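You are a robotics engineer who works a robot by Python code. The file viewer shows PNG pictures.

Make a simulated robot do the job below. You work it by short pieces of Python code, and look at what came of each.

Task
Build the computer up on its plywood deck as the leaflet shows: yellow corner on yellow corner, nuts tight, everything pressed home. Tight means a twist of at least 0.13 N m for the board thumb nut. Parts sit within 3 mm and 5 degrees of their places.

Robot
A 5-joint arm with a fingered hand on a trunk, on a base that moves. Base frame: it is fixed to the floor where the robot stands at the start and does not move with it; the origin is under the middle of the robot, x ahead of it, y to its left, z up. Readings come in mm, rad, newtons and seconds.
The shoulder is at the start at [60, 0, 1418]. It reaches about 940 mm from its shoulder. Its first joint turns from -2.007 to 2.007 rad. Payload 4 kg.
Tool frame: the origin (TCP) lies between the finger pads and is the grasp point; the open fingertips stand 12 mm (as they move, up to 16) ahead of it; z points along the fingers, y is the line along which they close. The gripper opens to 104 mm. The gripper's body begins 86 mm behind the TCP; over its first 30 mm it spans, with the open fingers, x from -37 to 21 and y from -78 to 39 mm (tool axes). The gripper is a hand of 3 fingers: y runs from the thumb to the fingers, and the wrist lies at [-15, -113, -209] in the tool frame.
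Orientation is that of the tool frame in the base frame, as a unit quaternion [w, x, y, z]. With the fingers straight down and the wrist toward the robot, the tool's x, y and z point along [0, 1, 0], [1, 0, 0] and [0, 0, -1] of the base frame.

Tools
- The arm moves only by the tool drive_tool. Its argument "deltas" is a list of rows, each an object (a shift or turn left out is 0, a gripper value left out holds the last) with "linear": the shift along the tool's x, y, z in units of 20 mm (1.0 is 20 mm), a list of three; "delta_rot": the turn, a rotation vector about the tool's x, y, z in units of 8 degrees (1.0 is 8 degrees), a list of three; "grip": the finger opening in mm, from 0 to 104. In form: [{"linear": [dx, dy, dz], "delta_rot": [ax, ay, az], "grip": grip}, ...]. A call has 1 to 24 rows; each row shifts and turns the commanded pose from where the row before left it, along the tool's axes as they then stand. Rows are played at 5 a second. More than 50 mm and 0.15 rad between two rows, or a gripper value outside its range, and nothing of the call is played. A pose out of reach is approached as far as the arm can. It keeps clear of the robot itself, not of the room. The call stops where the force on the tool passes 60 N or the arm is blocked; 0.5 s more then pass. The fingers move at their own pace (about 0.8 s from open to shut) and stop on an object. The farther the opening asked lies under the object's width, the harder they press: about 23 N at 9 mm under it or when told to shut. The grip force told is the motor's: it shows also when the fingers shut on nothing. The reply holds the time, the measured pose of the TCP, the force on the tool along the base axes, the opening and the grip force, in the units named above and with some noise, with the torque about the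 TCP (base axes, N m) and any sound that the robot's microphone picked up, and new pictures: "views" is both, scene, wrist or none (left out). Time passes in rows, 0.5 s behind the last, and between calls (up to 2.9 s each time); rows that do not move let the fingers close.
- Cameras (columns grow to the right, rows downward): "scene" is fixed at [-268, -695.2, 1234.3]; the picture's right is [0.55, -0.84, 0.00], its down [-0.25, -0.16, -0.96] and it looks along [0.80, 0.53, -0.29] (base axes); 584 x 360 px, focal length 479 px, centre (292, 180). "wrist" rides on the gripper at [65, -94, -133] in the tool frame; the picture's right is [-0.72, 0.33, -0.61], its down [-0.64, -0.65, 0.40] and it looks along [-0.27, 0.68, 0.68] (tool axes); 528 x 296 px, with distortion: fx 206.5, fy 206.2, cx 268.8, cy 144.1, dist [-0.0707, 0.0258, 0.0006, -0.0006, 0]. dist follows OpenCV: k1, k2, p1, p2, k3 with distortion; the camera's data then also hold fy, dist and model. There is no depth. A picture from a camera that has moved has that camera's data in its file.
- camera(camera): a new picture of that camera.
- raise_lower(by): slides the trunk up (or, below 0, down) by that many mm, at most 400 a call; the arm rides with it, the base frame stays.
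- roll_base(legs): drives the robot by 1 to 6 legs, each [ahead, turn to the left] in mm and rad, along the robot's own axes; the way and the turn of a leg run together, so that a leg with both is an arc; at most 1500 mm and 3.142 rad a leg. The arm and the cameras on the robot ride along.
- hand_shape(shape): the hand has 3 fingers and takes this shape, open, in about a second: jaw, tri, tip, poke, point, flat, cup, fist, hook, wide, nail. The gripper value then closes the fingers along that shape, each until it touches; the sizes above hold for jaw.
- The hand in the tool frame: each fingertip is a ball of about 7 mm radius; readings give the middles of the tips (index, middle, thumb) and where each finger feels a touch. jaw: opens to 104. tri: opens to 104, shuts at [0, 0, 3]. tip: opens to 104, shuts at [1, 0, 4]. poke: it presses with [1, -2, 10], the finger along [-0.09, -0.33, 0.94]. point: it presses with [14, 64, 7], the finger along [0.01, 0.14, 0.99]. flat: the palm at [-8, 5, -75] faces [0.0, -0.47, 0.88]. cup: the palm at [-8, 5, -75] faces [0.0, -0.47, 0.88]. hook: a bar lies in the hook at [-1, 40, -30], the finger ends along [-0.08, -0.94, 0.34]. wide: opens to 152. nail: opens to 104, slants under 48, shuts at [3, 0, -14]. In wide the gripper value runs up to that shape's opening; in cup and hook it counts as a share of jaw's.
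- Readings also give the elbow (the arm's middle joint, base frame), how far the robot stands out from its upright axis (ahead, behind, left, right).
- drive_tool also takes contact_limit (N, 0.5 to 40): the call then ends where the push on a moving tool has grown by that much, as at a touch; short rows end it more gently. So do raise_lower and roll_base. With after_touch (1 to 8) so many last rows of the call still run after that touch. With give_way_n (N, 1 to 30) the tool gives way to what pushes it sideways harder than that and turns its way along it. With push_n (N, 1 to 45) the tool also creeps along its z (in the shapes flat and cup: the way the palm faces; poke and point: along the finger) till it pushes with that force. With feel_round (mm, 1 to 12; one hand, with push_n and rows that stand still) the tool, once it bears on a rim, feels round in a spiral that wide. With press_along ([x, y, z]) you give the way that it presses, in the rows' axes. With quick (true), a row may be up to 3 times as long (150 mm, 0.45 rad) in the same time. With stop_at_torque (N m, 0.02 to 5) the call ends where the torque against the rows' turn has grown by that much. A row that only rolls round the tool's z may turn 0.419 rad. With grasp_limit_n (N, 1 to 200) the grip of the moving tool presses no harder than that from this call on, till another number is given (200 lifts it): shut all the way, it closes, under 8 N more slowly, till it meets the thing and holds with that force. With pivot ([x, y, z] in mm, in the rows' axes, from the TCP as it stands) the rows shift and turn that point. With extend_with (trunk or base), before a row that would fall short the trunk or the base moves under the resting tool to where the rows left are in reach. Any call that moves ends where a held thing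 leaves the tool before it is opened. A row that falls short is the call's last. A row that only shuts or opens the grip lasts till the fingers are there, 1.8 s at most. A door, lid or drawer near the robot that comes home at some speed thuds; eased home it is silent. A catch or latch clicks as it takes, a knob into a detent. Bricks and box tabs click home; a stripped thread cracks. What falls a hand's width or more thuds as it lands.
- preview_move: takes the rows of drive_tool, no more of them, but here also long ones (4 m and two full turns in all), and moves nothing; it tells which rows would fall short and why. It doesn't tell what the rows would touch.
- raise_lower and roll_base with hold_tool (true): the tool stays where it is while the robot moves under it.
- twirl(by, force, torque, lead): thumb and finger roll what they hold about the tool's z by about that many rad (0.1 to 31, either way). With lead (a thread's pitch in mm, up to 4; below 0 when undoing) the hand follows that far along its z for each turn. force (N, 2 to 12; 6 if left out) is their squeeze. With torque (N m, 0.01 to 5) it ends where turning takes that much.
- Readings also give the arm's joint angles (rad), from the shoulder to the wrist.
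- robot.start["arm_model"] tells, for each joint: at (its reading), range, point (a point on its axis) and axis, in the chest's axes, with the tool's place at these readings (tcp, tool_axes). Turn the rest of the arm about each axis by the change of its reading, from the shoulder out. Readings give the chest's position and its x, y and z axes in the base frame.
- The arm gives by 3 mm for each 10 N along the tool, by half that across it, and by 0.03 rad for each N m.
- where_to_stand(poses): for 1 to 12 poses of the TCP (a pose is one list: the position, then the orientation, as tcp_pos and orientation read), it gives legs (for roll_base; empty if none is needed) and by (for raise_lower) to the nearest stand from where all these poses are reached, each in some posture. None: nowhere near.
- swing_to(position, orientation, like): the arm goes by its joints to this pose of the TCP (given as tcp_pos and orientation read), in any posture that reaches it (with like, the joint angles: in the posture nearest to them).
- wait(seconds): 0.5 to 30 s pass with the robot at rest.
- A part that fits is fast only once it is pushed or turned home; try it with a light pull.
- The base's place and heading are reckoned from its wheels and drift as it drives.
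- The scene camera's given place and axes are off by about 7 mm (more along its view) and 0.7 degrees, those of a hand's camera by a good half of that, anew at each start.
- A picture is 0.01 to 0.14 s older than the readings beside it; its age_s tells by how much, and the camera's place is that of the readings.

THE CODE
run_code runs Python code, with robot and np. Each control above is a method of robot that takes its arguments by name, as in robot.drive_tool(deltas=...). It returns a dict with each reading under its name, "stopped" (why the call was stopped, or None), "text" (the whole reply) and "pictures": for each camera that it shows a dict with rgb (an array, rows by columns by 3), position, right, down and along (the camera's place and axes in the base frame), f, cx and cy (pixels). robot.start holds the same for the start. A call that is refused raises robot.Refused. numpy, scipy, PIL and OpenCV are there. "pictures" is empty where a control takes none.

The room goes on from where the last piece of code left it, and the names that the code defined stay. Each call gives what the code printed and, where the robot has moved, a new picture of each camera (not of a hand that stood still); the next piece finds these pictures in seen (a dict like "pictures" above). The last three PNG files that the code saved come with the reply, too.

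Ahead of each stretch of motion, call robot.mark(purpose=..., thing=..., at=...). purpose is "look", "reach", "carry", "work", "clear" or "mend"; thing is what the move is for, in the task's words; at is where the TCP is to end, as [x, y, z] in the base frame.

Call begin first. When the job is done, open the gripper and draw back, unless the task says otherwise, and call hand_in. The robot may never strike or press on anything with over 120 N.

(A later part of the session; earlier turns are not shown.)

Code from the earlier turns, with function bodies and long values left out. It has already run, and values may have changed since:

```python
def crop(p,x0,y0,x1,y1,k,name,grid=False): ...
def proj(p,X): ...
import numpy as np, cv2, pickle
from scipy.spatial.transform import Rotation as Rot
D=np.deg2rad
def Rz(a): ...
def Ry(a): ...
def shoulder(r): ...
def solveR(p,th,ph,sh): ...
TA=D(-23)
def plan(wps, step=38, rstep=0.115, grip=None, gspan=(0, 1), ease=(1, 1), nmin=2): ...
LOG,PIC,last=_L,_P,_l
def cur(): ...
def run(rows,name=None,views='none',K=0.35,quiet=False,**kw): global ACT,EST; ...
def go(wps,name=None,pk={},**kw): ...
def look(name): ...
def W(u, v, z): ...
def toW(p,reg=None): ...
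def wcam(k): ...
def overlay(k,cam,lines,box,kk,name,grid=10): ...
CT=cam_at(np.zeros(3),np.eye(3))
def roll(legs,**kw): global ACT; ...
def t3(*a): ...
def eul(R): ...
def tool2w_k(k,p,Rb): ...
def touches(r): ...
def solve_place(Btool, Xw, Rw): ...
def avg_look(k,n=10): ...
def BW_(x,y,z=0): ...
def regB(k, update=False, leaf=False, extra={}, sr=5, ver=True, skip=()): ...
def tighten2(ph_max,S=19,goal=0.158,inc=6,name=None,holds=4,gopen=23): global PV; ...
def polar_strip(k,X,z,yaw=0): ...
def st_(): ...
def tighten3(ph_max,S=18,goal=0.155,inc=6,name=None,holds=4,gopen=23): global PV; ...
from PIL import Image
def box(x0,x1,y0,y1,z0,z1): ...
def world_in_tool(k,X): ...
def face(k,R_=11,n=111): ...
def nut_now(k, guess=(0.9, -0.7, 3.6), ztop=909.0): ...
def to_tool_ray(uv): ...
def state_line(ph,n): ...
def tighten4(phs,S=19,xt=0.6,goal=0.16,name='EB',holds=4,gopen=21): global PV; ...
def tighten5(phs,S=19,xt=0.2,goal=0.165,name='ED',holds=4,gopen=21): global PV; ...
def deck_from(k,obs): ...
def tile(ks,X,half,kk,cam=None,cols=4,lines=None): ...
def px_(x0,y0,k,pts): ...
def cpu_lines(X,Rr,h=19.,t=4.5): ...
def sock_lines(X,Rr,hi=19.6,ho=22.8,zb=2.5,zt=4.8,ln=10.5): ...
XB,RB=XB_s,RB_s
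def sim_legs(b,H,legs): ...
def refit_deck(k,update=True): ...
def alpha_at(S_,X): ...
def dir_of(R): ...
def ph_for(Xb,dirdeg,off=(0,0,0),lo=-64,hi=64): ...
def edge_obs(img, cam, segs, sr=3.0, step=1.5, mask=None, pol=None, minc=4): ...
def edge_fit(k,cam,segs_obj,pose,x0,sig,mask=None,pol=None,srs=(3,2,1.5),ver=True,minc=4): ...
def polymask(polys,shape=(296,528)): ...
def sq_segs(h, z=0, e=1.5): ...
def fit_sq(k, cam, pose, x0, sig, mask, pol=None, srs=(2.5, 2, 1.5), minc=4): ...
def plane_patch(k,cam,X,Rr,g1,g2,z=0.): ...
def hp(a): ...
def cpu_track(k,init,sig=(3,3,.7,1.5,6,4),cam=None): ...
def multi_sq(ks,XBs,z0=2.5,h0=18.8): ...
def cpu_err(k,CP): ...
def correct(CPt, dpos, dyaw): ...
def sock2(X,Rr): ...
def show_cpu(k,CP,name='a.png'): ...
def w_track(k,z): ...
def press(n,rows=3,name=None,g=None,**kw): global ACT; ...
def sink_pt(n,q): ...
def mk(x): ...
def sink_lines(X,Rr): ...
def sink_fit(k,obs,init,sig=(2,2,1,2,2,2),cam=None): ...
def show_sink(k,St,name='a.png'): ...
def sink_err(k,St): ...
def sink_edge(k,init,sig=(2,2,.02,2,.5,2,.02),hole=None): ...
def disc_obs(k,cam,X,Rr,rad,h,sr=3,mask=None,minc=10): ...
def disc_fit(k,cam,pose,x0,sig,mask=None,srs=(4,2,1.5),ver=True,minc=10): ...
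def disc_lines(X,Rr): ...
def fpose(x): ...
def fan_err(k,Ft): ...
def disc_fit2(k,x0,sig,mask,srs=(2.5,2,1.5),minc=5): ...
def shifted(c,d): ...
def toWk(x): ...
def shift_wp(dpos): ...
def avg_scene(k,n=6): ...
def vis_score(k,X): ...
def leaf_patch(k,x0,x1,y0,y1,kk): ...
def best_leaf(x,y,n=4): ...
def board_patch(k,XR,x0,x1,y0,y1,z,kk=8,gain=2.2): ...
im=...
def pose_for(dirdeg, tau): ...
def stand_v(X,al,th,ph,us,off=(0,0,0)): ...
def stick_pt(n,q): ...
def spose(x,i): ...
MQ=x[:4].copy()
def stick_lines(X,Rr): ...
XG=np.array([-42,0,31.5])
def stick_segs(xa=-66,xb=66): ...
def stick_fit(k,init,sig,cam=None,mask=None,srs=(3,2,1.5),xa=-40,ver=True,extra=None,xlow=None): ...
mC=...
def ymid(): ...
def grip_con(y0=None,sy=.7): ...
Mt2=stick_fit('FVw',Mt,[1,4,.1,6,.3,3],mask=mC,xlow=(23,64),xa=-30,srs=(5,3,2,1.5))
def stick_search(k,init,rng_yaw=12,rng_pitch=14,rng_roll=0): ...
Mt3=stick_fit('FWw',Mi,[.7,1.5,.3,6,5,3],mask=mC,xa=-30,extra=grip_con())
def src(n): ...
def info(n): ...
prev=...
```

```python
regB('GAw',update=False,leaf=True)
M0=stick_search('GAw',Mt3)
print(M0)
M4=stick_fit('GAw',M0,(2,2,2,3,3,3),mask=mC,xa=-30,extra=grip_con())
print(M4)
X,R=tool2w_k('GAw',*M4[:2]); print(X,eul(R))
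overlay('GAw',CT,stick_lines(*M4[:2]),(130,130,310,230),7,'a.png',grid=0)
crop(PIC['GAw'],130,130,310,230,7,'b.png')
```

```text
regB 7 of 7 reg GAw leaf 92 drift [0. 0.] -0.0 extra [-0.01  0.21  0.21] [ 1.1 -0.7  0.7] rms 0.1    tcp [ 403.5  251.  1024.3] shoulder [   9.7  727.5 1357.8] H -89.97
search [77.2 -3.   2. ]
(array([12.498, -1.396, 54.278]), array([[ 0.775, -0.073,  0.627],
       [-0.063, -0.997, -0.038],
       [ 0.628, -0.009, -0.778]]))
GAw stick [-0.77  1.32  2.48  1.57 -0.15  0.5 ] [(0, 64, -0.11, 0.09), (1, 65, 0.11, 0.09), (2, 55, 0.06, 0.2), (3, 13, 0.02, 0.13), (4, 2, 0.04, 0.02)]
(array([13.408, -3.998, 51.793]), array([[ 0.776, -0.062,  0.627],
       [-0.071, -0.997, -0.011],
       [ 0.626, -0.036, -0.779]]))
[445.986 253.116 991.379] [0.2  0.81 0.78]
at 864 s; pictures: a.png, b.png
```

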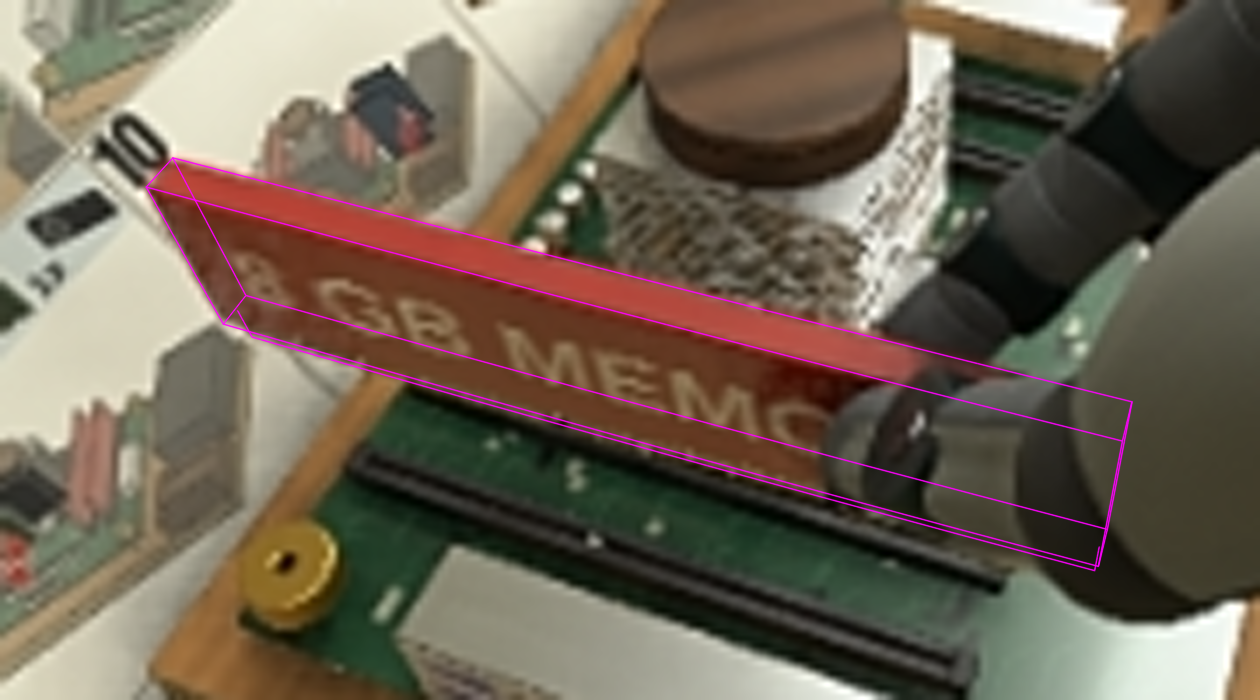

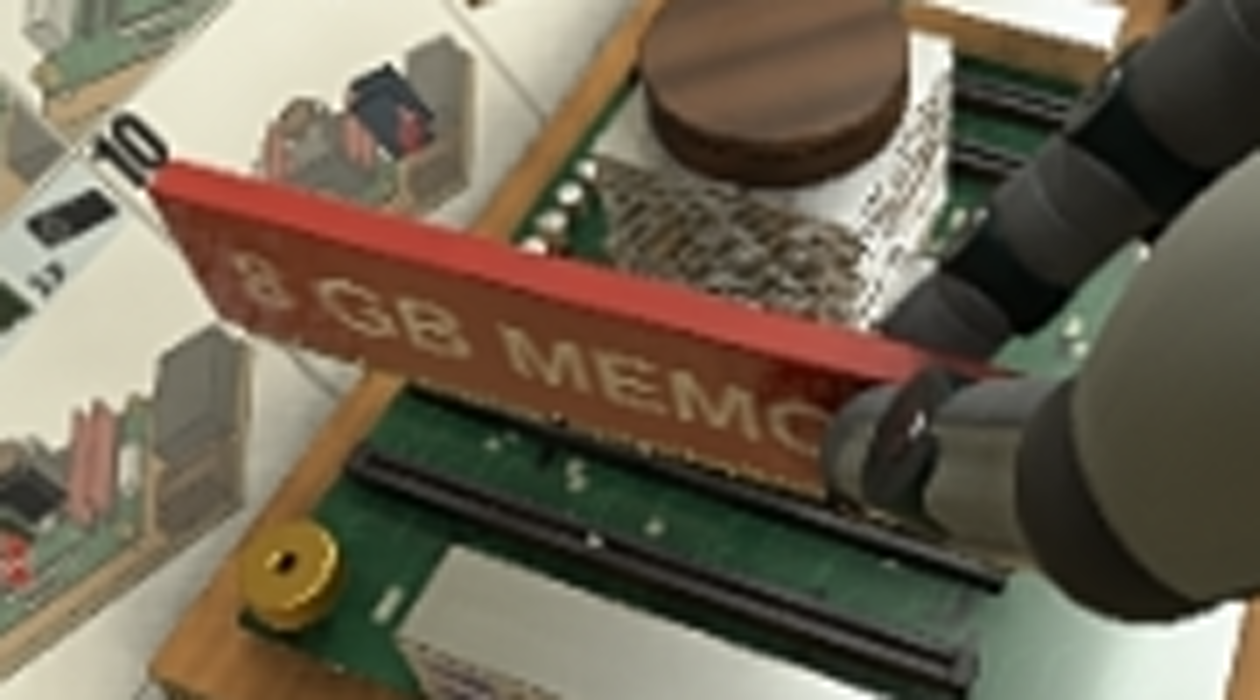

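```python
from scipy.optimize import least_squares
regB('GAw',update=True,leaf=True)
p,R,an=cur()
o=solveR(p,an[1],an[2],shoulder(last)); print(o)
def SR(p,th,ph):
    o=solveR(np.array(p,float),D(th),D(ph),shoulder(last))
    return o[0] if isinstance(o,tuple) else o
def aim(k,Mt,pt,tgt,yaw=0,roll_=0,fix=None,ver=True):
    """tgt in board coords; yaw/roll relative to the board; returns waypoint"""
    p,R,an=cur()
    Pw,Rw=tool2w_k(k,np.zeros(3),np.eye(3))
    Q=Rw@R.T
    def pose(x):
        Rn=SR(x[:3],x[3],x[4])
        Xs=Pw+Q@(x[:3]+Rn@Mt[0]-p); Rs=Q@Rn@Mt[1]
        return RB.T@(Xs-XB),RB.T@Rs
    def f(x):
        Xs,Rs=pose(x); e=eul(Rs)
        if fix is None: a=[e[0]-roll_,(e[2]-yaw+180)%360-180]
        else: a=[x[3]-fix[0],x[4]-fix[1]]
        return np.r_[Xs+Rs@np.array(pt,float)-np.array(tgt,float),a]
    s=least_squares(f,np.r_[p,np.rad2deg(an[1]),np.rad2deg(an[2])],diff_step=1e-5)
    Xs,Rs=pose(s.x)
    if ver: print('aim tcp',toW(s.x[:3]).round(1),'d',(toW(s.x[:3])-toW(p)).round(1),'th,ph',s.x[3:].round(1),'obj',Xs.round(1),eul(Rs))
    return (s.x[:3],s.x[3],s.x[4])
def inboard(k,Mt):
    X,R=tool2w_k(k,*Mt[:2]); return RB.T@(X-XB),RB.T@R
print(inboard('GAw',M4))
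wp=aim('GAw',M4,(-66,0,0),(-44,53,15))
```

```text
regB 7 of 7 reg GAw leaf 92 drift [0. 0.] -0.0 extra [-0.01  0.21  0.21] [ 1.1 -0.7  0.7] rms 0.1    tcp [ 403.5  251.  1024.3] shoulder [   7.6  725.5 1357.8] H -89.85
(array([[ 0.701, -0.445,  0.557],
       [-0.357, -0.896, -0.265],
       [ 0.617, -0.013, -0.787]]), np.float64(-1.338824597441984))
(array([-1.939, 98.464, 96.779]), array([[ 0.999, -0.047,  0.014],
       [ 0.047,  0.999, -0.003],
       [-0.014,  0.004,  1.   ]]))
aim tcp [412.  219.9 946.6] d [  8.5 -31.1 -77.6] th,ph [ 8.1 60. ] obj [16.8 56.3 40.6] [-21.22 -23.01  -1.4 ]
at 864 s; pictures: none, as the robot has not moved
```

```python
def eul0(R): return Rot.from_matrix(R).as_euler('xyz',degrees=True)
print(eul0(M4[1]),eul(M4[1]))
def aim(k,Mt,pt,tgt,yaw=0,roll_=0,fix=None,ver=True):
    p,R,an=cur()
    Pw,Rw=tool2w_k(k,np.zeros(3),np.eye(3))
    Q=Rw@R.T
    def pose(x):
        Rn=SR(x[:3],x[3],x[4])
        Xs=Pw+Q@(x[:3]+Rn@Mt[0]-p); Rs=Q@Rn@Mt[1]
        return RB.T@(Xs-XB),RB.T@Rs
    def f(x):
        Xs,Rs=pose(x); e=eul0(Rs)
        if fix is None: a=[e[0]-roll_,(e[2]-yaw+180)%360-180]
        else: a=[x[3]-fix[0],x[4]-fix[1]]
        return np.r_[Xs+Rs@np.array(pt,float)-np.array(tgt,float),a]
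    x=np.r_[p,np.rad2deg(an[1]),np.rad2deg(an[2])]
    for it in range(12):
        r=f(x); J=np.array([(f(x+0.05*e)-r)/0.05 for e in np.eye(5)]).T
        x=x-np.linalg.solve(J,r)
    Xs,Rs=pose(x)
    if ver: print('aim tcp',toW(x[:3]).round(1),'d',(toW(x[:3])-toW(p)).round(1),'th,ph',x[3:].round(1),'obj',Xs.round(1),eul(Rs),'res',np.abs(f(x)).max().round(3))
    return (x[:3],x[3],x[4])
wp=aim('GAw',M4,(-66,0,0),(-44,53,15))
```

```text
[-177.335  -38.768   -5.249] [-168.91    6.36  -59.59]
aim tcp [424.3 206.9 942.8] d [ 20.8 -44.1 -81.5] th,ph [37.5 56. ] obj [22.  53.  17.5] [-0.  -2.2 -0. ] res 0.0
at 864 s; pictures: none, as the robot has not moved
```

```python
wp0=aim('GAw',M4,(-66,0,0),(-44,60,48))
go([wp0,wp],'GB',pk=dict(step=22,rstep=0.06))
avg_look('GBw',8)
regB('GBw',update=True,leaf=True)
M0=stick_search('GBw',M4)
M5=stick_fit('GBw',M0,(2,2,2,3,3,3),mask=mC,xa=-30,extra=grip_con())
X,R=inboard('GBw',M5); print(X,eul(R),'front',X+R@[-66,0,0],'rear',X+R@[66,0,0])
def slot_lines(y,x0=-44,x1=88,z=7,hw=1.3,ho=3.6):
    L=[]
    for yy in (y-ho,y-hw,y+hw,y+ho): L.append(np.array([BW_(x0,yy,z),BW_(x1,yy,z)]))
    L.append(np.array([BW_(34,y-hw,z),BW_(34,y+hw,z)]))
    return L
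def wl(k,Mt):
    X,R=tool2w_k(k,*Mt[:2]); return stick_lines(X,R)
overlay('GBw',wcam('GBw'),wl('GBw',M5)+slot_lines(53)+slot_lines(76),(130,130,310,250),7,'a.png',grid=0)
crop(PIC['GBw'],130,130,310,250,7,'b.png')
```

```text
aim tcp [424.2 213.9 976. ] d [ 20.7 -37.1 -48.3] th,ph [37.2 56.6] obj [21.9 60.  51.2] [ 0.   -2.77  0.  ] res 0.0
t 865.8 az,th,ph [-54.4  37.3  56.4] F [ 0.8 -0.1 -1.4] M [0.009 0.004 0.   ] gap 0.8 gf 7.8 
   | touch: [[2.1, 3.4, 3.7], -, [1.0, -3.3, 2.9]]
   | stops so far: 3
   rows 6 est [424.7 207.3 942.4] meas-cmd [ 1.2  1.2 -1.2] [-0.06 -0.36 -0.19] tips [[2.8, 7.8, 3.8], [-9.1, -1.5, -58.4], [1.9, -8.1, 2.6]]
regB 7 of 8 reg GBw leaf 59 drift [-0. -0.] 0.0 extra [-0.   -0.09 -0.09] [-0.   1.1 -1.1] rms 0.12    tcp [424.8 208.4 942.4] shoulder [  10.9  728.4 1358.2] H -90.0
search [89.7  0.   0. ]
GBw stick [-2.2   0.72  1.3  -0.63 -0.34  0.41] [(0, 65, -0.12, 0.08), (1, 66, 0.11, 0.1), (2, 55, 0.04, 0.16), (3, 13, 0.0, 0.08), (4, 2, 0.05, 0.05)]
[20.919 54.866 19.383] [-0.67 -2.78  0.19] front [-45.002  54.627  16.18 ] rear [86.841 55.105 22.586]
at 866 s; pictures: scene, wrist, a.png, b.png
```

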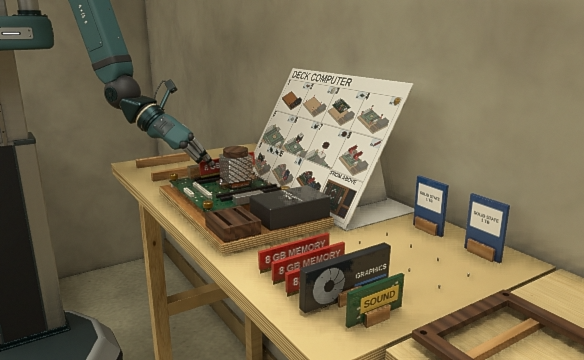

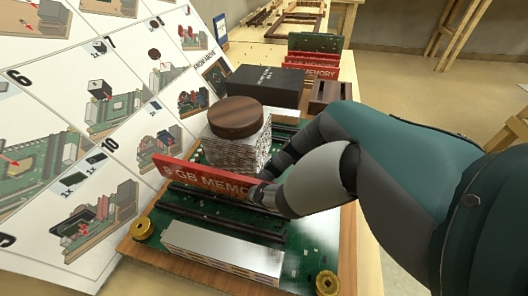

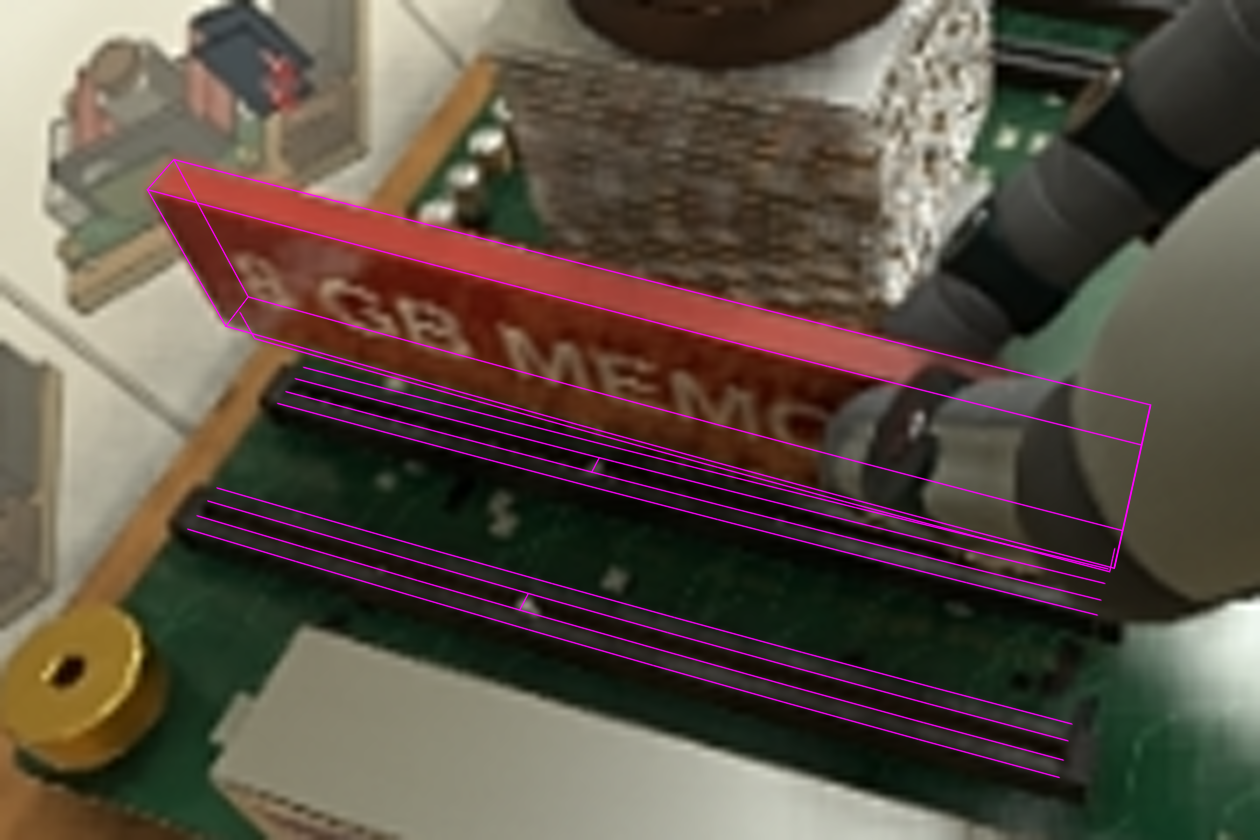

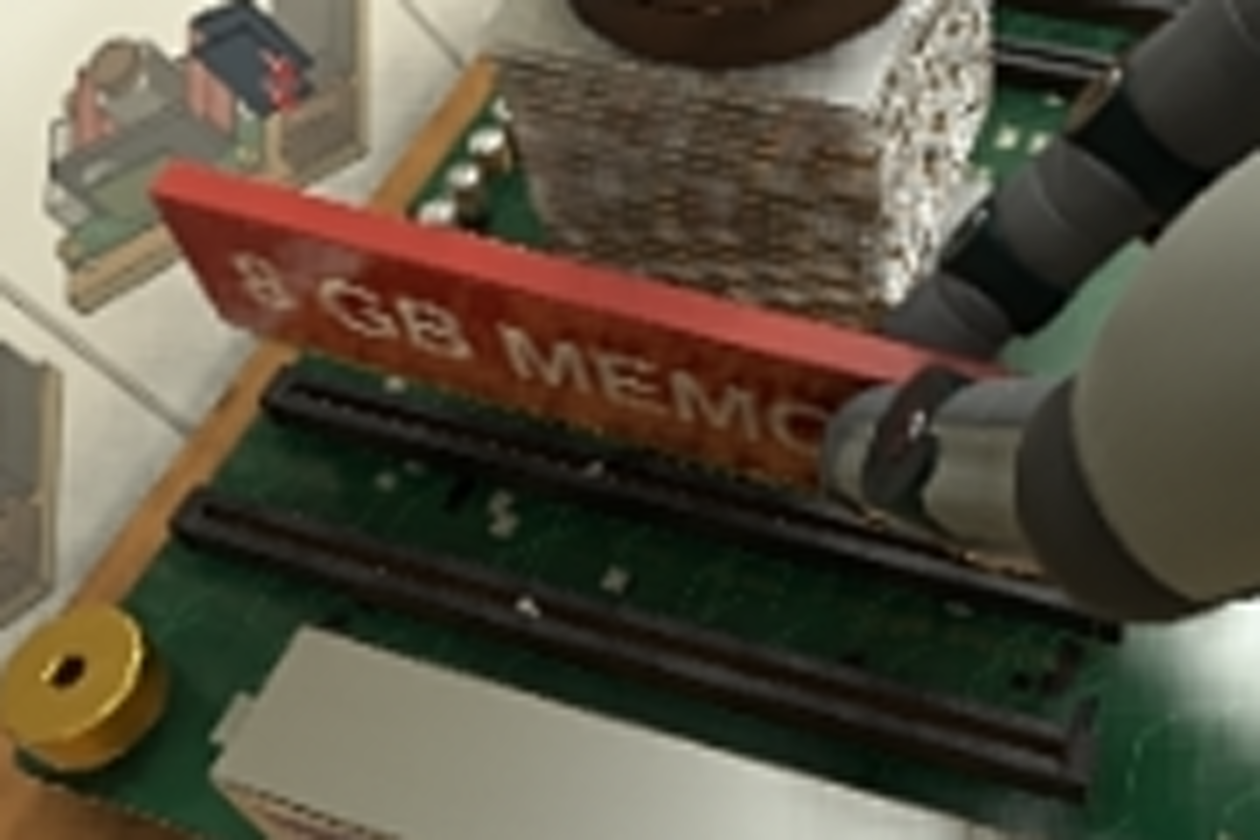

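```python
def mid_of(k):
    t=np.array(PIC[k]['tips']); return (t[0]+t[2])/2
for nm,M,k in (('Mt2',Mt2,'FVw'),('Mt3',Mt3,'FWw'),('M4',M4,'GAw'),('M5',M5,'GBw')):
    print(nm,PIC[k]['tips'][0],PIC[k]['tips'][2],(M[1].T@(mid_of(k)-M[0])).round(2))
print(MQ,XG)
c=grip_con(); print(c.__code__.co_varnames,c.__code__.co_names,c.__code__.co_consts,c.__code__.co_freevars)
import dis; dis.dis(c)
dis.dis(stick_segs)
```

```text
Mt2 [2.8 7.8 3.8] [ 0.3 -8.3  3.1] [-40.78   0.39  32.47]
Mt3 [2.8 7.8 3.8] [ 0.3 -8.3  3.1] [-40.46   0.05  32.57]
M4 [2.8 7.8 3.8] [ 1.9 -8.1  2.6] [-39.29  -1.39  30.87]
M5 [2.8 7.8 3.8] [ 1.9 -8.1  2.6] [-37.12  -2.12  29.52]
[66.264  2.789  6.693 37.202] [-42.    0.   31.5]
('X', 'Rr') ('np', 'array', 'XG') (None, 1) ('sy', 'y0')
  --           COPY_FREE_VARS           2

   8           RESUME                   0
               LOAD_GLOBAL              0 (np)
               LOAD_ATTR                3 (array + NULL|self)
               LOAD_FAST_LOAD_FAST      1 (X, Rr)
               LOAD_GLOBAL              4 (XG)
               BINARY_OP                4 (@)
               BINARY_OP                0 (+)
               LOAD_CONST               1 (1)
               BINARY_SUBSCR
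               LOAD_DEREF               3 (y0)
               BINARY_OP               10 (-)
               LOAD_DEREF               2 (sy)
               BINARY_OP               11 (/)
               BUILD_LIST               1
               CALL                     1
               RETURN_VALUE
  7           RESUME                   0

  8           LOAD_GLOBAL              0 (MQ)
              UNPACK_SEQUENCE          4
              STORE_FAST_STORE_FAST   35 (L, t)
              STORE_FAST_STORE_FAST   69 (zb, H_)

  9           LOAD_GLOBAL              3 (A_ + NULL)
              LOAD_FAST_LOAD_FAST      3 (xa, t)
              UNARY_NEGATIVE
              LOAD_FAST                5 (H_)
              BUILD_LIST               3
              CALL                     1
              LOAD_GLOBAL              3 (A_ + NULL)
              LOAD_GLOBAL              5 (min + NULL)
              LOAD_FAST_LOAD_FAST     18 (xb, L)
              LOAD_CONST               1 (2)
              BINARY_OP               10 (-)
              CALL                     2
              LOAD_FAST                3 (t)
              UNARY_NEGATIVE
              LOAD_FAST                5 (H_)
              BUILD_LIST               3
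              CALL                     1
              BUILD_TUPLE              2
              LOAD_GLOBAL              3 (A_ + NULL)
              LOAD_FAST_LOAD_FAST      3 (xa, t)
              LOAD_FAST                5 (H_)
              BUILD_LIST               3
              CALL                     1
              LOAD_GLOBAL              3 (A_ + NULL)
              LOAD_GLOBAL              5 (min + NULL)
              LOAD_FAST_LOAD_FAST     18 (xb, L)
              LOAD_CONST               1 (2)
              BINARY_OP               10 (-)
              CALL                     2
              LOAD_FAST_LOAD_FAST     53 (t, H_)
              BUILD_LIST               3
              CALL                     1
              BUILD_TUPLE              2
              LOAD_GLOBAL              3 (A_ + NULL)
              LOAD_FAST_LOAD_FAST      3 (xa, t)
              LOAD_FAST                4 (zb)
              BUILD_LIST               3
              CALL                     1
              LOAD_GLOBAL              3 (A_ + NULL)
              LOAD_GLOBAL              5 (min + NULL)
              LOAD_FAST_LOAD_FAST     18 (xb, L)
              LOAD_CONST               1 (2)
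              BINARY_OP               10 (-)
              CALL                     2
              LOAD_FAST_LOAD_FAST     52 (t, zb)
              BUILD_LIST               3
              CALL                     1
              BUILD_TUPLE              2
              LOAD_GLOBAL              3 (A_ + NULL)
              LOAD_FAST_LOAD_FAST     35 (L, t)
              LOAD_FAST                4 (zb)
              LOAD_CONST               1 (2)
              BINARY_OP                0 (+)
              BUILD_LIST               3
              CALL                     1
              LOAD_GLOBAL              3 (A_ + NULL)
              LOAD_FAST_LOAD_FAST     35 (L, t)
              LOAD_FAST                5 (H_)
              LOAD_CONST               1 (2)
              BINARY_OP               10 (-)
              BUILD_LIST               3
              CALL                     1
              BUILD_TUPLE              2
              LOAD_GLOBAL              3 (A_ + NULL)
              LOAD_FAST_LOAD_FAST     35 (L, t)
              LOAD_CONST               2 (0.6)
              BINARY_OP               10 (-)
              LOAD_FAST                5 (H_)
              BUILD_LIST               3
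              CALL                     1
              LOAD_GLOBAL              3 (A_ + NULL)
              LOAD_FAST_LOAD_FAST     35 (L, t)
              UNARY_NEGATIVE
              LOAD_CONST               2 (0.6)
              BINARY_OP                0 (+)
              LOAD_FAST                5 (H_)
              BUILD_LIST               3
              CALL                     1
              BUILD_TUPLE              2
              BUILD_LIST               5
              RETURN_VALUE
at 866 s; pictures: none, as the robot has not moved
```

```python
def con3(k,xg=(-40.8,0.2,32.5),s=(0.3,0.08,0.15)):
    m=mid_of(k)
    def f(X,Rr): return list((Rr.T@(m-X)-np.array(xg))/np.array(s))
    return f
def sfit(k,init,xg=(-40.8,0.2,32.5),s=(0.3,0.08,0.15),mask=None,xa=-30,ver=True):
    M=stick_fit(k,init,(5,5,5,5,5,5),mask=mC if mask is None else mask,xa=xa,extra=con3(k,xg,s),ver=ver)
    X,R=inboard(k,M)
    if ver: print('   mid',(M[1].T@(mid_of(k)-M[0])).round(2),'obj',X.round(2),eul(R),'front',(X+R@[-66,0,0]).round(2),'rear',(X+R@[66,0,0]).round(2))
    return M
for k,M in (('FVw',Mt2),('FWw',Mt3),('GAw',M4),('GBw',M4)):
    M5=sfit(k,M)
c=wcam('GBw'); print(RB.T@(c['position']-XB))
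Pw,Rw=tool2w_k('GBw',np.zeros(3),np.eye(3)); print(RB.T@(Pw+Rw@mid_of('GBw')-XB))
```

```text
FVw stick [-0.06  0.14  0.1  -0.01 -0.05 -0.04] [(0, 65, -0.18, 0.1), (1, 66, 0.11, 0.06), (2, 30, 0.02, 0.11), (3, 8, -0.01, 0.13), (4, 2, -0.07, 0.04)]
   mid [-40.72   0.24  32.37] obj [ -23.15 -278.11  -34.77] [-1.78 -0.29  1.71] front [ -89.12 -280.08  -35.08] rear [  42.82 -276.14  -34.47]
FWw stick [ 0.27 -0.1  -0.03  0.07  0.17 -0.04] [(0, 47, -0.09, 0.2), (1, 67, 0.05, 0.1), (2, 58, 0.02, 0.13), (3, 11, 0.06, 0.18), (4, 2, -0.14, 0.04)]
   mid [-40.73   0.16  32.61] obj [ -25.91 -274.31   21.72] [-1.94  4.02  7.82] front [ -91.14 -283.21   26.49] rear [  39.31 -265.42   16.96]
GAw stick [ 1.49 -1.31 -1.9   0.46 -0.09  0.14] [(0, 63, -0.14, 0.07), (1, 64, 0.16, 0.1), (2, 55, 0.1, 0.22), (3, 12, -0.01, 0.12), (4, 2, 0.15, 0.01)]
   mid [-40.78  -0.07  32.77] obj [-0.38 97.59 94.91] [0.65 0.73 2.81] front [-66.3   94.35  95.74] rear [ 65.53 100.82  94.09]
GBw stick [ 1.44 -1.36 -1.87  0.22  0.13  0.18] [(0, 63, -0.18, 0.06), (1, 64, 0.21, 0.1), (2, 55, 0.08, 0.18), (3, 12, -0.03, 0.08), (4, 2, 0.13, 0.05)]
   mid [-40.73  -0.02  32.74] obj [24.44 53.06 16.01] [ 0.18 -2.31 -0.02] front [-41.51  53.09  13.35] rear [90.39 53.03 18.68]
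[-54.535 149.808 196.291]
[-17.581  52.955  47.085]
at 866 s; pictures: none, as the robot has not moved
```

```python
an=cur()[2]
wp=aim('GBw',M5,(-66,0,0),(-42.8,53,5.0),fix=(np.rad2deg(an[1]),np.rad2deg(an[2])))
go([wp],'GC',pk=dict(step=2.5,rstep=0.06),contact_limit=3)
avg_look('GCw',8)
regB('GCw',update=True,leaf=True)
M6=sfit('GCw',M5)
overlay('GCw',wcam('GCw'),wl('GCw',M6)+slot_lines(53)+slot_lines(76),(130,130,310,250),7,'a.png',grid=0)
crop(PIC['GCw'],130,130,310,250,7,'b.png')
```

```text
aim tcp [423.4 208.2 934.1] d [-1.3 -0.1 -8.3] th,ph [37.5 56.1] obj [23.1 52.7  7.7] [ 0.18 -2.33 -0.25] res 0.0
t 867.1 az,th,ph [-54.7  37.3  56.3] F [0.5 0.5 1. ] M [0.007 0.035 0.01 ] gap 0.8 gf 8.2 
   | touch: [[0.8, 4.0, 3.4], -, [0.5, -3.5, 4.0]]
   | stops so far: 3
   rows 5 est [423.5 208.5 934.5] meas-cmd [0.3 0.8 1.2] [-0.14 -0.23  0.  ] tips [[2.8, 7.8, 3.8], [-9.1, -1.5, -58.4], [1.9, -8.1, 2.6]]
regB 7 of 7 reg GCw leaf 55 drift [-0.  0.] -0.0 extra [-0.01 -0.92 -0.87] [-0.5  0.3 -0.3] rms 0.11    tcp [422.8 208.3 934.5] shoulder [   8.7  727.2 1358.2] H -89.85
GCw stick [ 0.   -0.01 -0.07  1.35 -0.02  0.32] [(0, 63, -0.21, 0.08), (1, 64, 0.25, 0.13), (2, 55, 0.01, 0.14), (3, 13, -0.01, 0.1), (4, 2, 0.12, 0.07)]
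   mid [-40.74   0.01  32.81] obj [22.35 53.66  9.25] [ 1.46 -2.35  0.25] front [-43.59  53.4    6.54] rear [88.3  53.91 11.96]
at 867 s; pictures: scene, wrist, a.png, b.png
```

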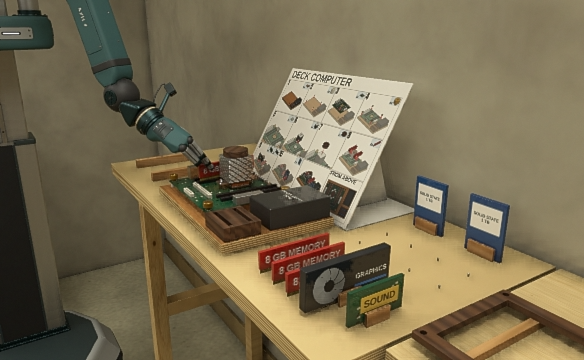

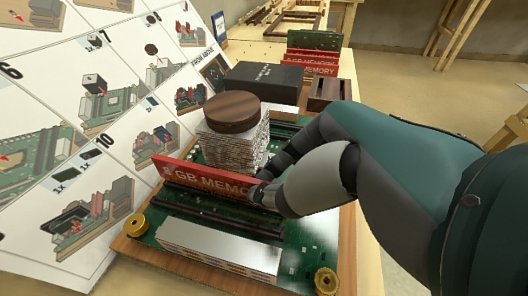

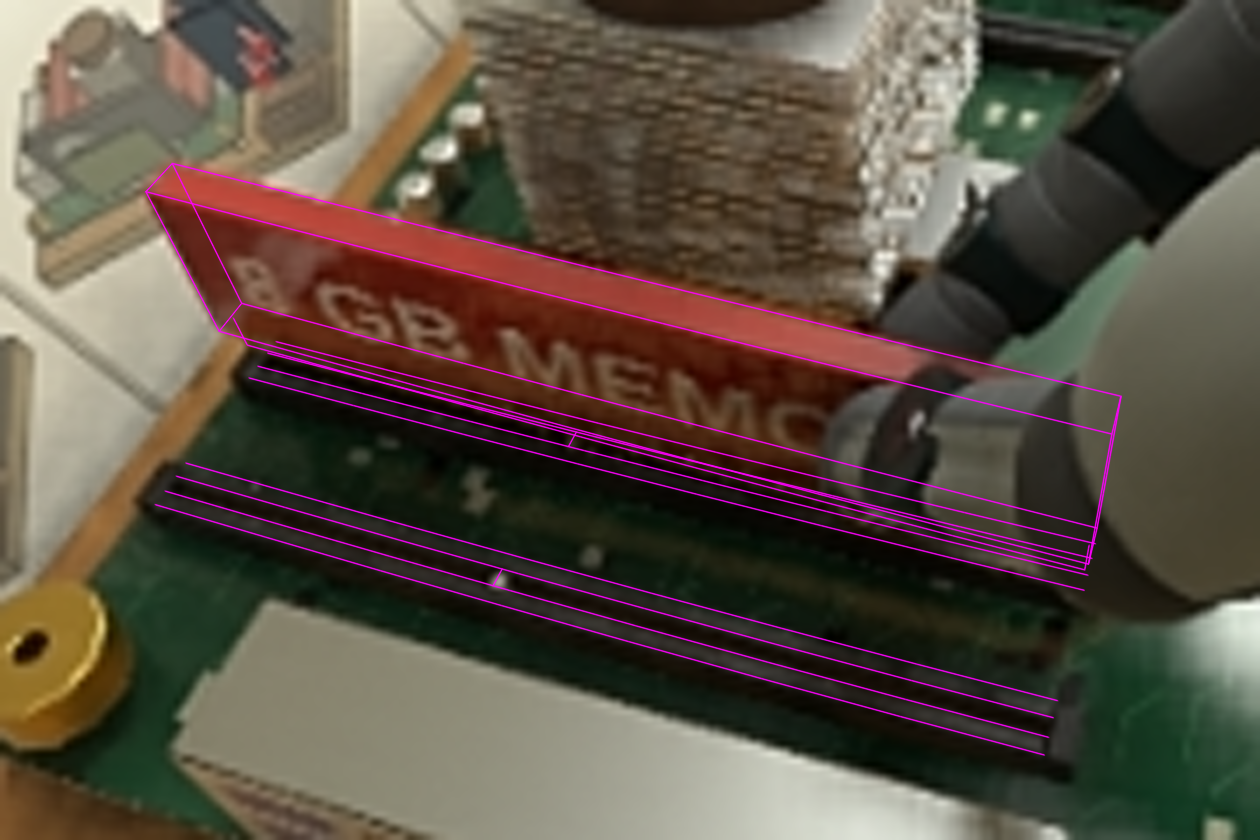

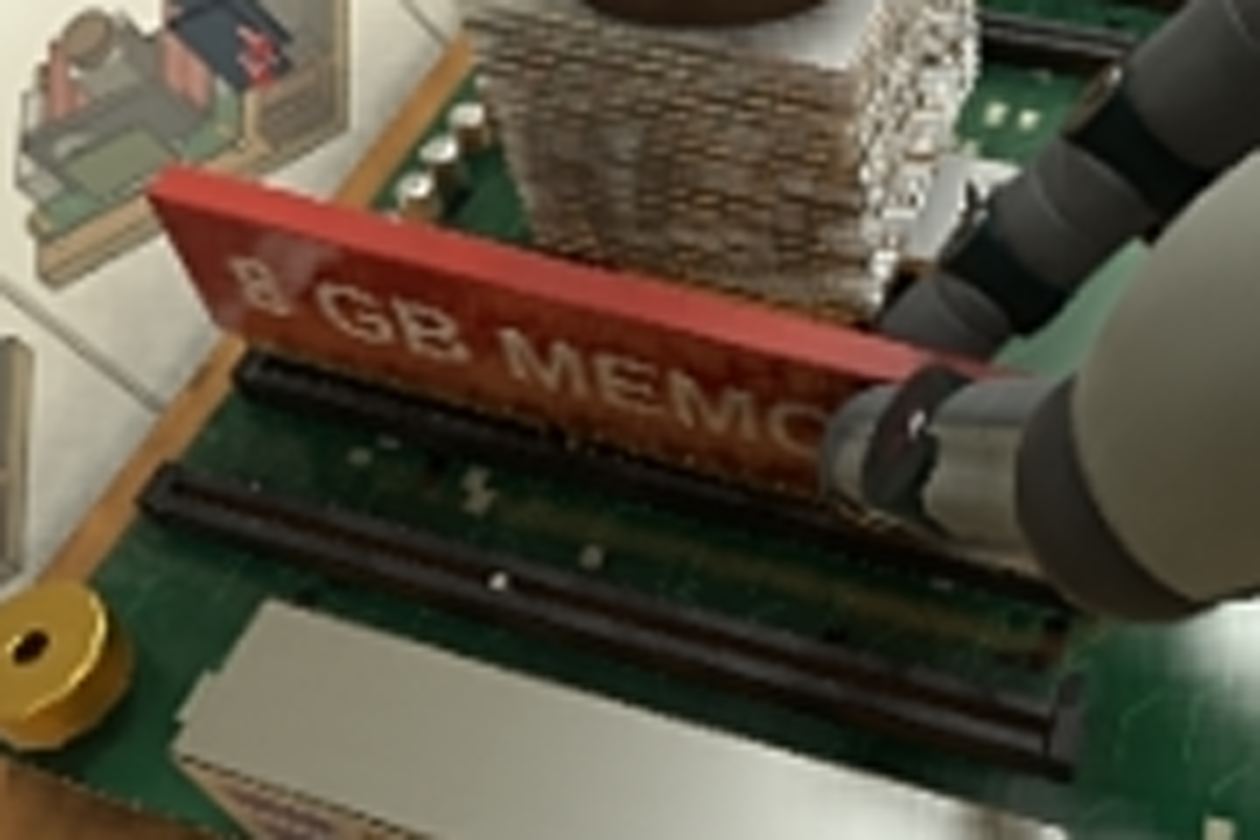

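```python
from scipy.ndimage import map_coordinates, gaussian_filter
def img_(k): return PIC[k].get('f32',PIC[k]['rgb']).astype(float)
def samp(k,uv):
    im=img_(k); return np.stack([map_coordinates(im[...,c],[uv[...,1],uv[...,0]],order=3,mode='nearest') for c in range(3)],-1)
def face_img(k,M,xs,zs,y=2.79):
    XX,ZZ=np.meshgrid(xs,zs); P=np.stack([XX,np.full_like(XX,y),ZZ],-1).reshape(-1,3)
    uv=proj(CT,M[0]+P@M[1].T).reshape(XX.shape+(2,))
    return samp(k,uv)
xs=np.arange(70,-35,-0.125); zs=np.arange(42,-4,-0.25)
ims=[face_img(k,M,xs,zs) for k,M in (('FVw',Mt2),('GAw',sfit('GAw',M5,ver=False)),('GBw',M5),('GCw',M5))]
Image.fromarray(np.clip(np.vstack(ims)*1.5,0,255).astype(np.uint8)).resize((1260,1104)).save('a.png')
def track2(k0,k1,pts,h=(7,4)):
    out=[]
    for uv in pts:
        gx,gy=np.meshgrid(np.arange(-h[0],h[0]+.1,0.5),np.arange(-h[1],h[1]+.1,0.5))
        G=np.stack([uv[0]+gx,uv[1]+gy+0.25*gx],-1)
        a=samp(k0,G)[...,1]; a=(a-a.mean())/a.std()
        def f(d):
            b=samp(k1,G+d)[...,1]; return (((b-b.mean())/b.std())-a).ravel()
        s=least_squares(f,[0.01,0.01],diff_step=None,x_scale=1)
        out.append(np.r_[s.x,1-np.mean(s.fun**2)/2])
    return np.array(out)
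pts=proj(CT,M5[0]+np.array([[50,2.8,22],[30,2.8,22],[5,2.8,22],[-15,2.8,22]])@M5[1].T)
print(track2('GBw','GCw',pts).round(2)); print(track2('GBw','GAw',pts).round(2))
```

```text
[[-0.4   0.54  0.75]
 [-0.27  0.52  0.89]
 [-0.29  0.27  0.92]
 [-0.27  0.31  0.91]]
[[-0.26 -0.08  0.86]
 [ 0.   -0.13  0.96]
 [-0.   -0.09  0.97]
 [-0.1  -0.1   0.96]]
at 867 s; pictures: a.png
```

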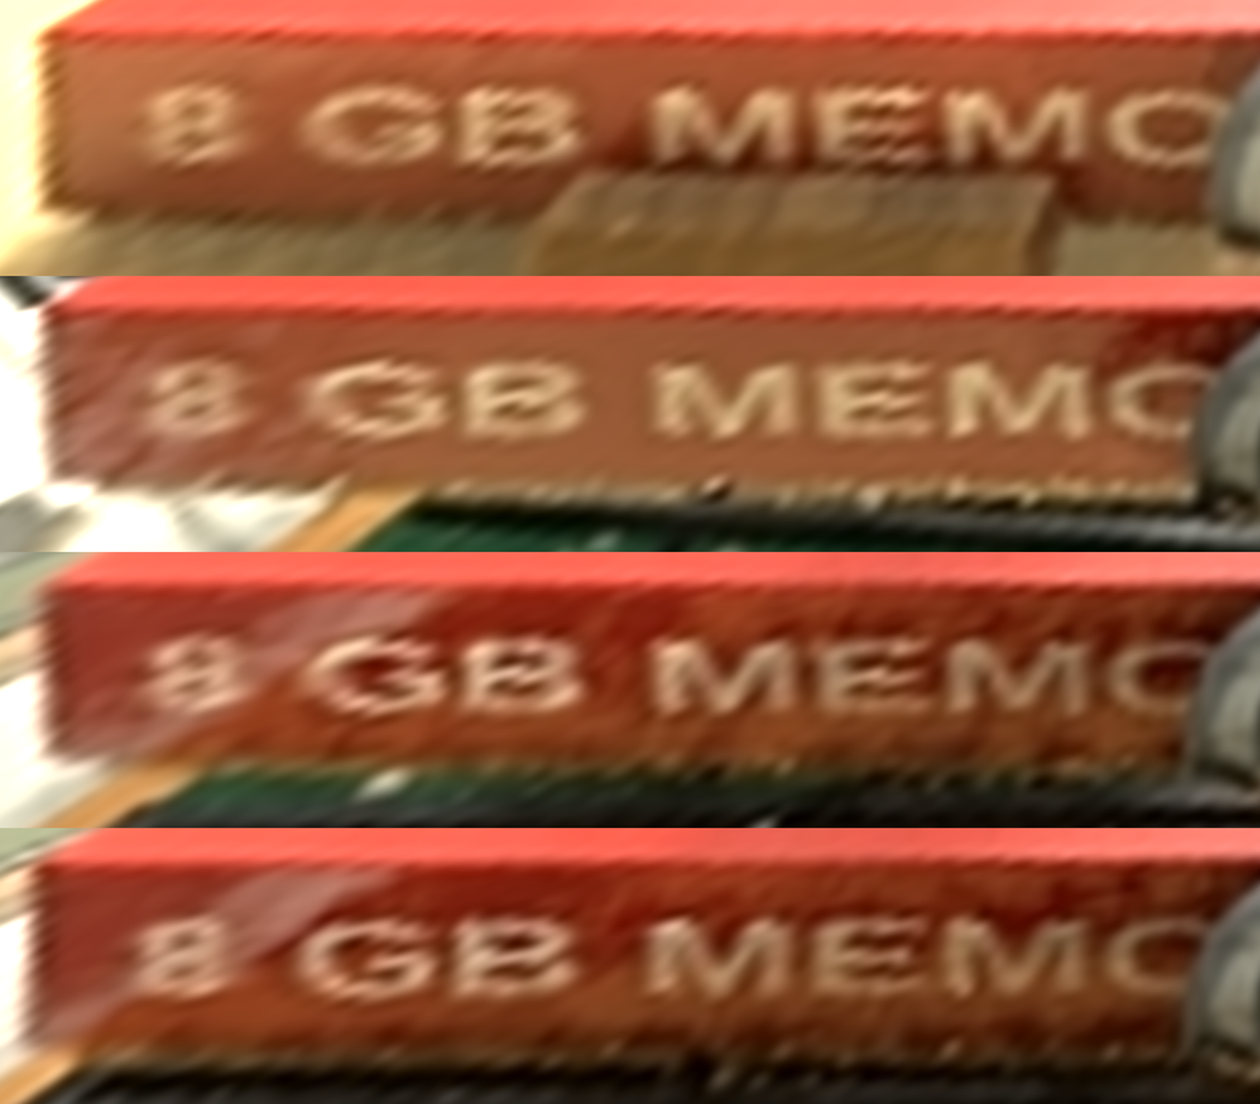

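```python
import matplotlib
matplotlib.use('Agg')
import matplotlib.pyplot as plt
def top_img(k,xs,ys,z=7):
    XX,YY=np.meshgrid(xs,ys); P=np.stack([XX,YY,np.full_like(XX,z)],-1).reshape(-1,3)
    return samp(k,proj(wcam(k),XB+P@RB.T).reshape(XX.shape+(2,)))
xs=np.arange(98,-54,-0.125); ys=np.arange(44,86,0.125)
ims=[top_img(k,xs,ys) for k in ('GAw','GBw','GCw')]
im=np.clip(255*(np.clip(np.vstack(ims),0,255)/140)**0.7,0,255).astype(np.uint8).copy()
for j in range(3):
    for x in (-45,34,89):
        for y in (53,76): cv2.drawMarker(im,(int((98-x)*8),int((y-44)*8)+j*len(ys)),(255,0,255),cv2.MARKER_CROSS,9,1)
Image.fromarray(im).save('a.png')
fig,ax=plt.subplots(2,1,figsize=(12,7))
for k,I in zip(('GAw','GBw','GCw'),ims):
    for a,(x0,x1) in zip(ax,((-35,10),(45,82))):
        a.plot(ys,np.median(I[:,(xs>x0)&(xs<x1),2],axis=1),label=k); a.set_ylim(0,80); a.grid(True); a.set_xticks(np.arange(44,86,1))
ax[0].legend(); plt.tight_layout(); plt.savefig('b.png')
```

```text
Traceback (most recent call last):
  File "code316", line 1, in <module>
    import matplotlib
ModuleNotFoundError: No module named 'matplotlib'
at 867 s; pictures: none, as the robot has not moved
```

```python
def top_img(k,xs,ys,z=7):
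    XX,YY=np.meshgrid(xs,ys); P=np.stack([XX,YY,np.full_like(XX,z)],-1).reshape(-1,3)
    return samp(k,proj(wcam(k),XB+P@RB.T).reshape(XX.shape+(2,)))
def show_slots(ks,yy=(53,76),name='a.png',z=7,pad=9):
    xs=np.arange(98,-54,-0.125); ys=np.arange(min(yy)-pad,max(yy)+pad,0.125)
    ims=[top_img(k,xs,ys,z) for k in ks]
    im=np.clip(255*(np.clip(np.vstack(ims),0,255)/140)**0.7,0,255).astype(np.uint8).copy()
    for j in range(len(ks)):
        for x in (-45,34,89):
            for y in yy: cv2.drawMarker(im,(int((98-x)*8),int((y-ys[0])*8)+j*len(ys)),(255,0,255),cv2.MARKER_CROSS,9,1)
    Image.fromarray(im).save(name); return xs,ys,ims
def plot(curves,name,xl,yl,size=(1300,400),xt=1):
    im=np.full((size[1],size[0],3),255,np.uint8); cols=[(255,0,0),(0,160,0),(0,0,255),(200,0,200),(0,170,170),(200,140,0)]
    fx=lambda x:((np.array(x)-xl[0])/(xl[1]-xl[0])*size[0]); fy=lambda y:size[1]-(np.array(y)-yl[0])/(yl[1]-yl[0])*size[1]
    for x in np.arange(np.ceil(xl[0]),xl[1],xt):
        cv2.line(im,(int(fx(x)),0),(int(fx(x)),size[1]),(220,220,220),1); cv2.putText(im,'%g'%x,(int(fx(x))-8,12),0,0.35,(0,0,0))
    for i,(x,y) in enumerate(curves): cv2.polylines(im,[np.c_[fx(x),fy(y)].astype(np.int32)],False,cols[i%6],1,cv2.LINE_AA)
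    if name: Image.fromarray(im).save(name)
    return im
xs,ys,ims=show_slots(('GAw','GBw','GCw'))
Image.fromarray(np.vstack([plot([(ys,np.median(I[:,(xs>x0)&(xs<x1),2],axis=1)) for I in ims],None,(44,85),(0,70)) for x0,x1 in ((-35,10),(45,82))])).save('b.png')
```

```text
at 867 s; pictures: a.png, b.png
```

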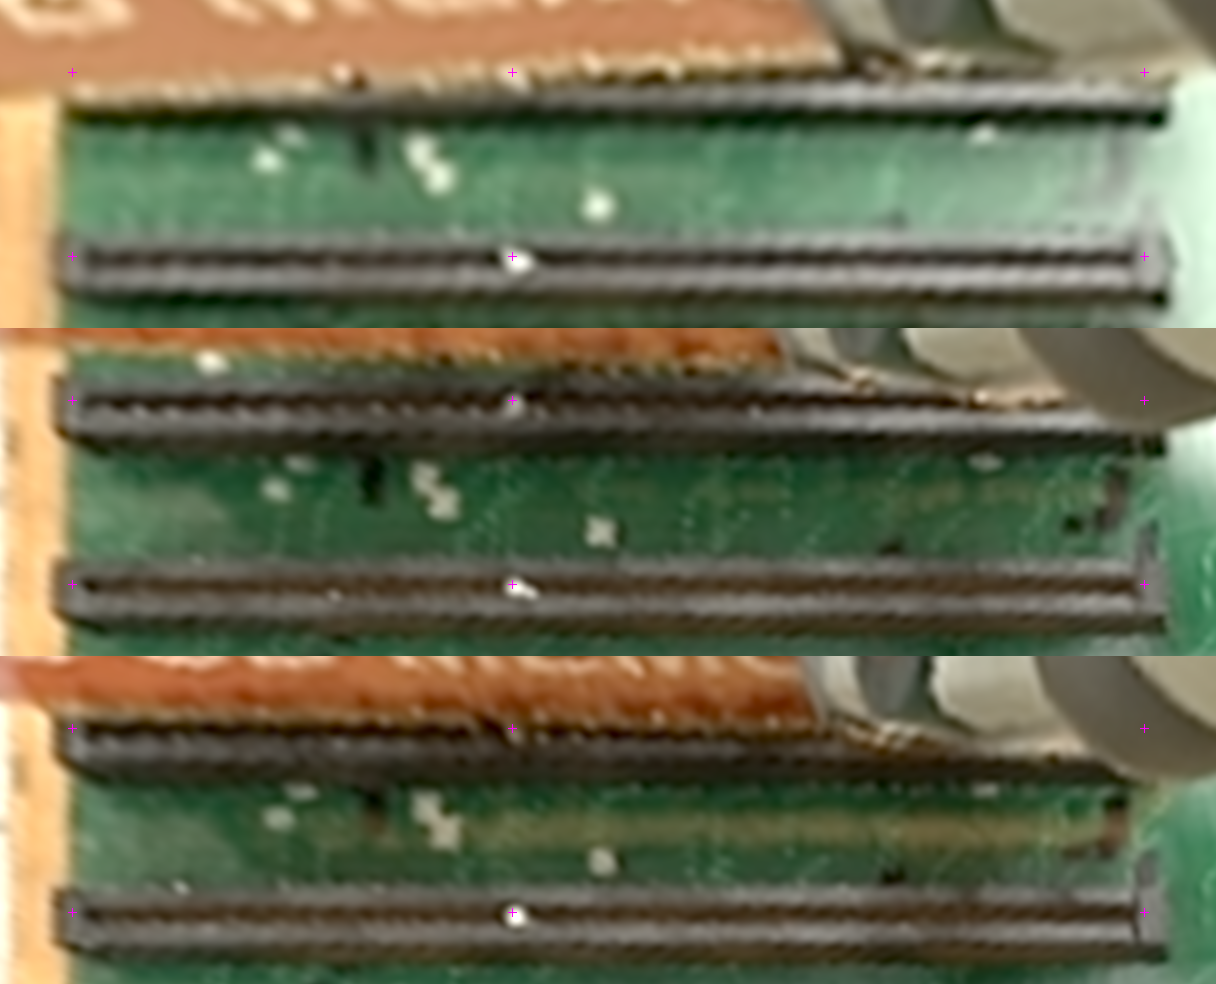

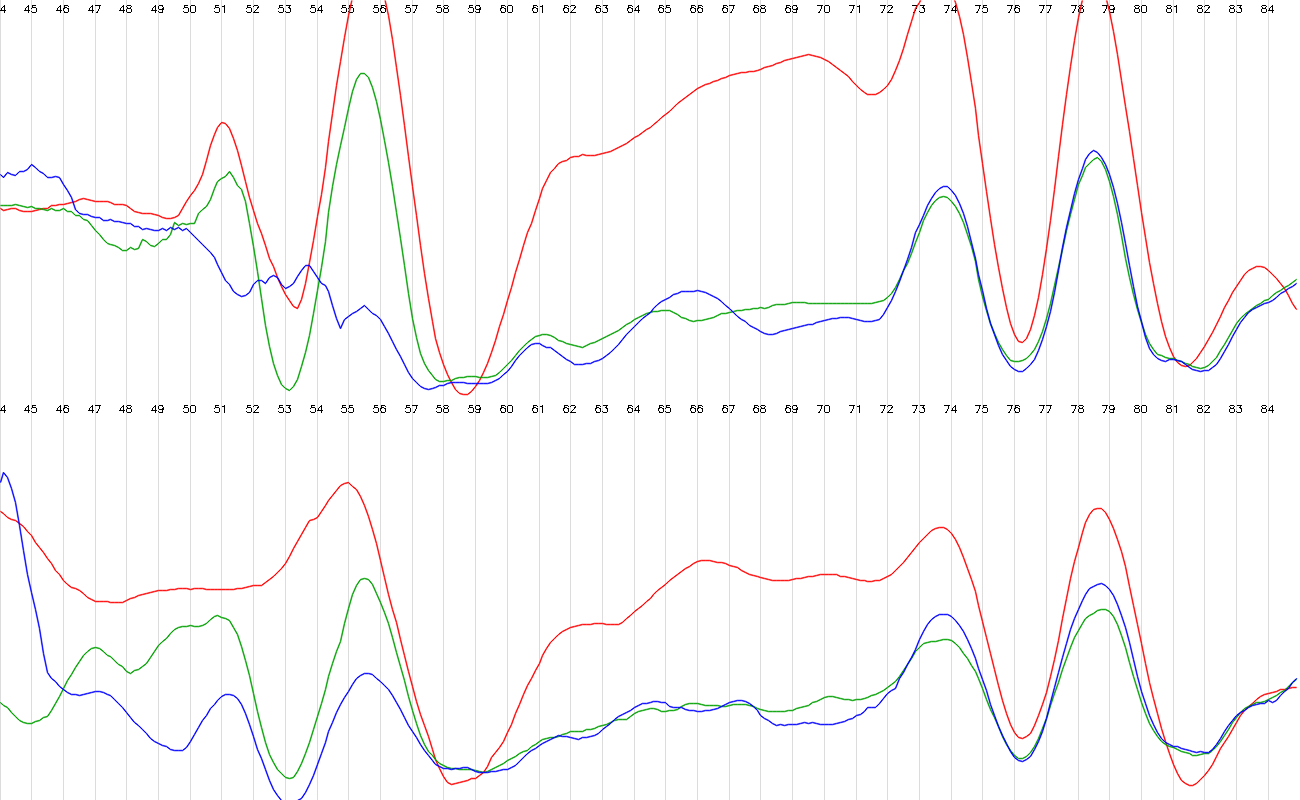

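```python
def nudge(d,name,step=1.5,hold=3,n=8,**kw):
    rows,_=plan([shift_wp(d)],step=step,rstep=0.06)
    rows=list(rows)+[dict(linear=[0,0,0]) for i in range(hold)]
    run(rows,name,**kw)
    F=np.array(last['force']); print('   F board',(RB.T@(Rz(-TA)@F)).round(2))
    if name:
        avg_look(name+'w',n)
nudge((-0.3,-0.2,-2.5),'GD',contact_limit=4)
regB('GDw',update=True,leaf=True)
M7=sfit('GDw',M6)
print(track2('GCw','GDw',pts).round(2))
crop(PIC['GDw'],130,130,310,250,7,'b.png')
```

```text
t 868.5 az,th,ph [-54.6  37.3  56.3] F [-1.5 -0.1  2.2] M [-0.013  0.005  0.03 ] gap 0.8 gf 7.9 
   | mean force: [-1.06, 0.29, 1.96]
   | touch: [[0.6, 3.9, 3.7], -, [1.1, -3.0, 2.7]]
   | stops so far: 3
   rows 6 est [422.7 208.5 932.7] meas-cmd [0.6 1.1 2. ] [-0.15 -0.19  0.06] tips [[2.8, 7.8, 3.8], [-9.1, -1.5, -58.4], [1.9, -8.1, 2.6]]
   F board [-1.48 -0.14  2.2 ]
regB 5 of 7 reg GDw leaf 55 drift [-0. -0.] 0.0 extra [-0.01 -0.73 -0.7 ] [-0.6  0.1 -0.1] rms 0.11    tcp [422.6 208.5 932.7] shoulder [   7.8  726.9 1358.2] H -89.8
GDw stick [ 0.03 -0.1   0.16 -0.02 -1.3  -0.26] [(0, 64, -0.2, 0.07), (1, 65, 0.22, 0.12), (2, 56, 0.03, 0.15), (3, 13, -0.03, 0.1), (4, 2, 0.08, 0.08)]
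   mid [-40.74   0.12  32.62] obj [22.82 53.55  8.38] [ 1.45 -3.71 -0.03] front [-43.04  53.64   4.11] rear [88.68 53.47 12.65]
[[-0.48 -1.91  0.92]
 [-0.46 -1.61  0.92]
 [-0.15 -1.09  0.94]
 [-0.08 -0.78  0.95]]
at 869 s; pictures: scene, wrist, b.png
```

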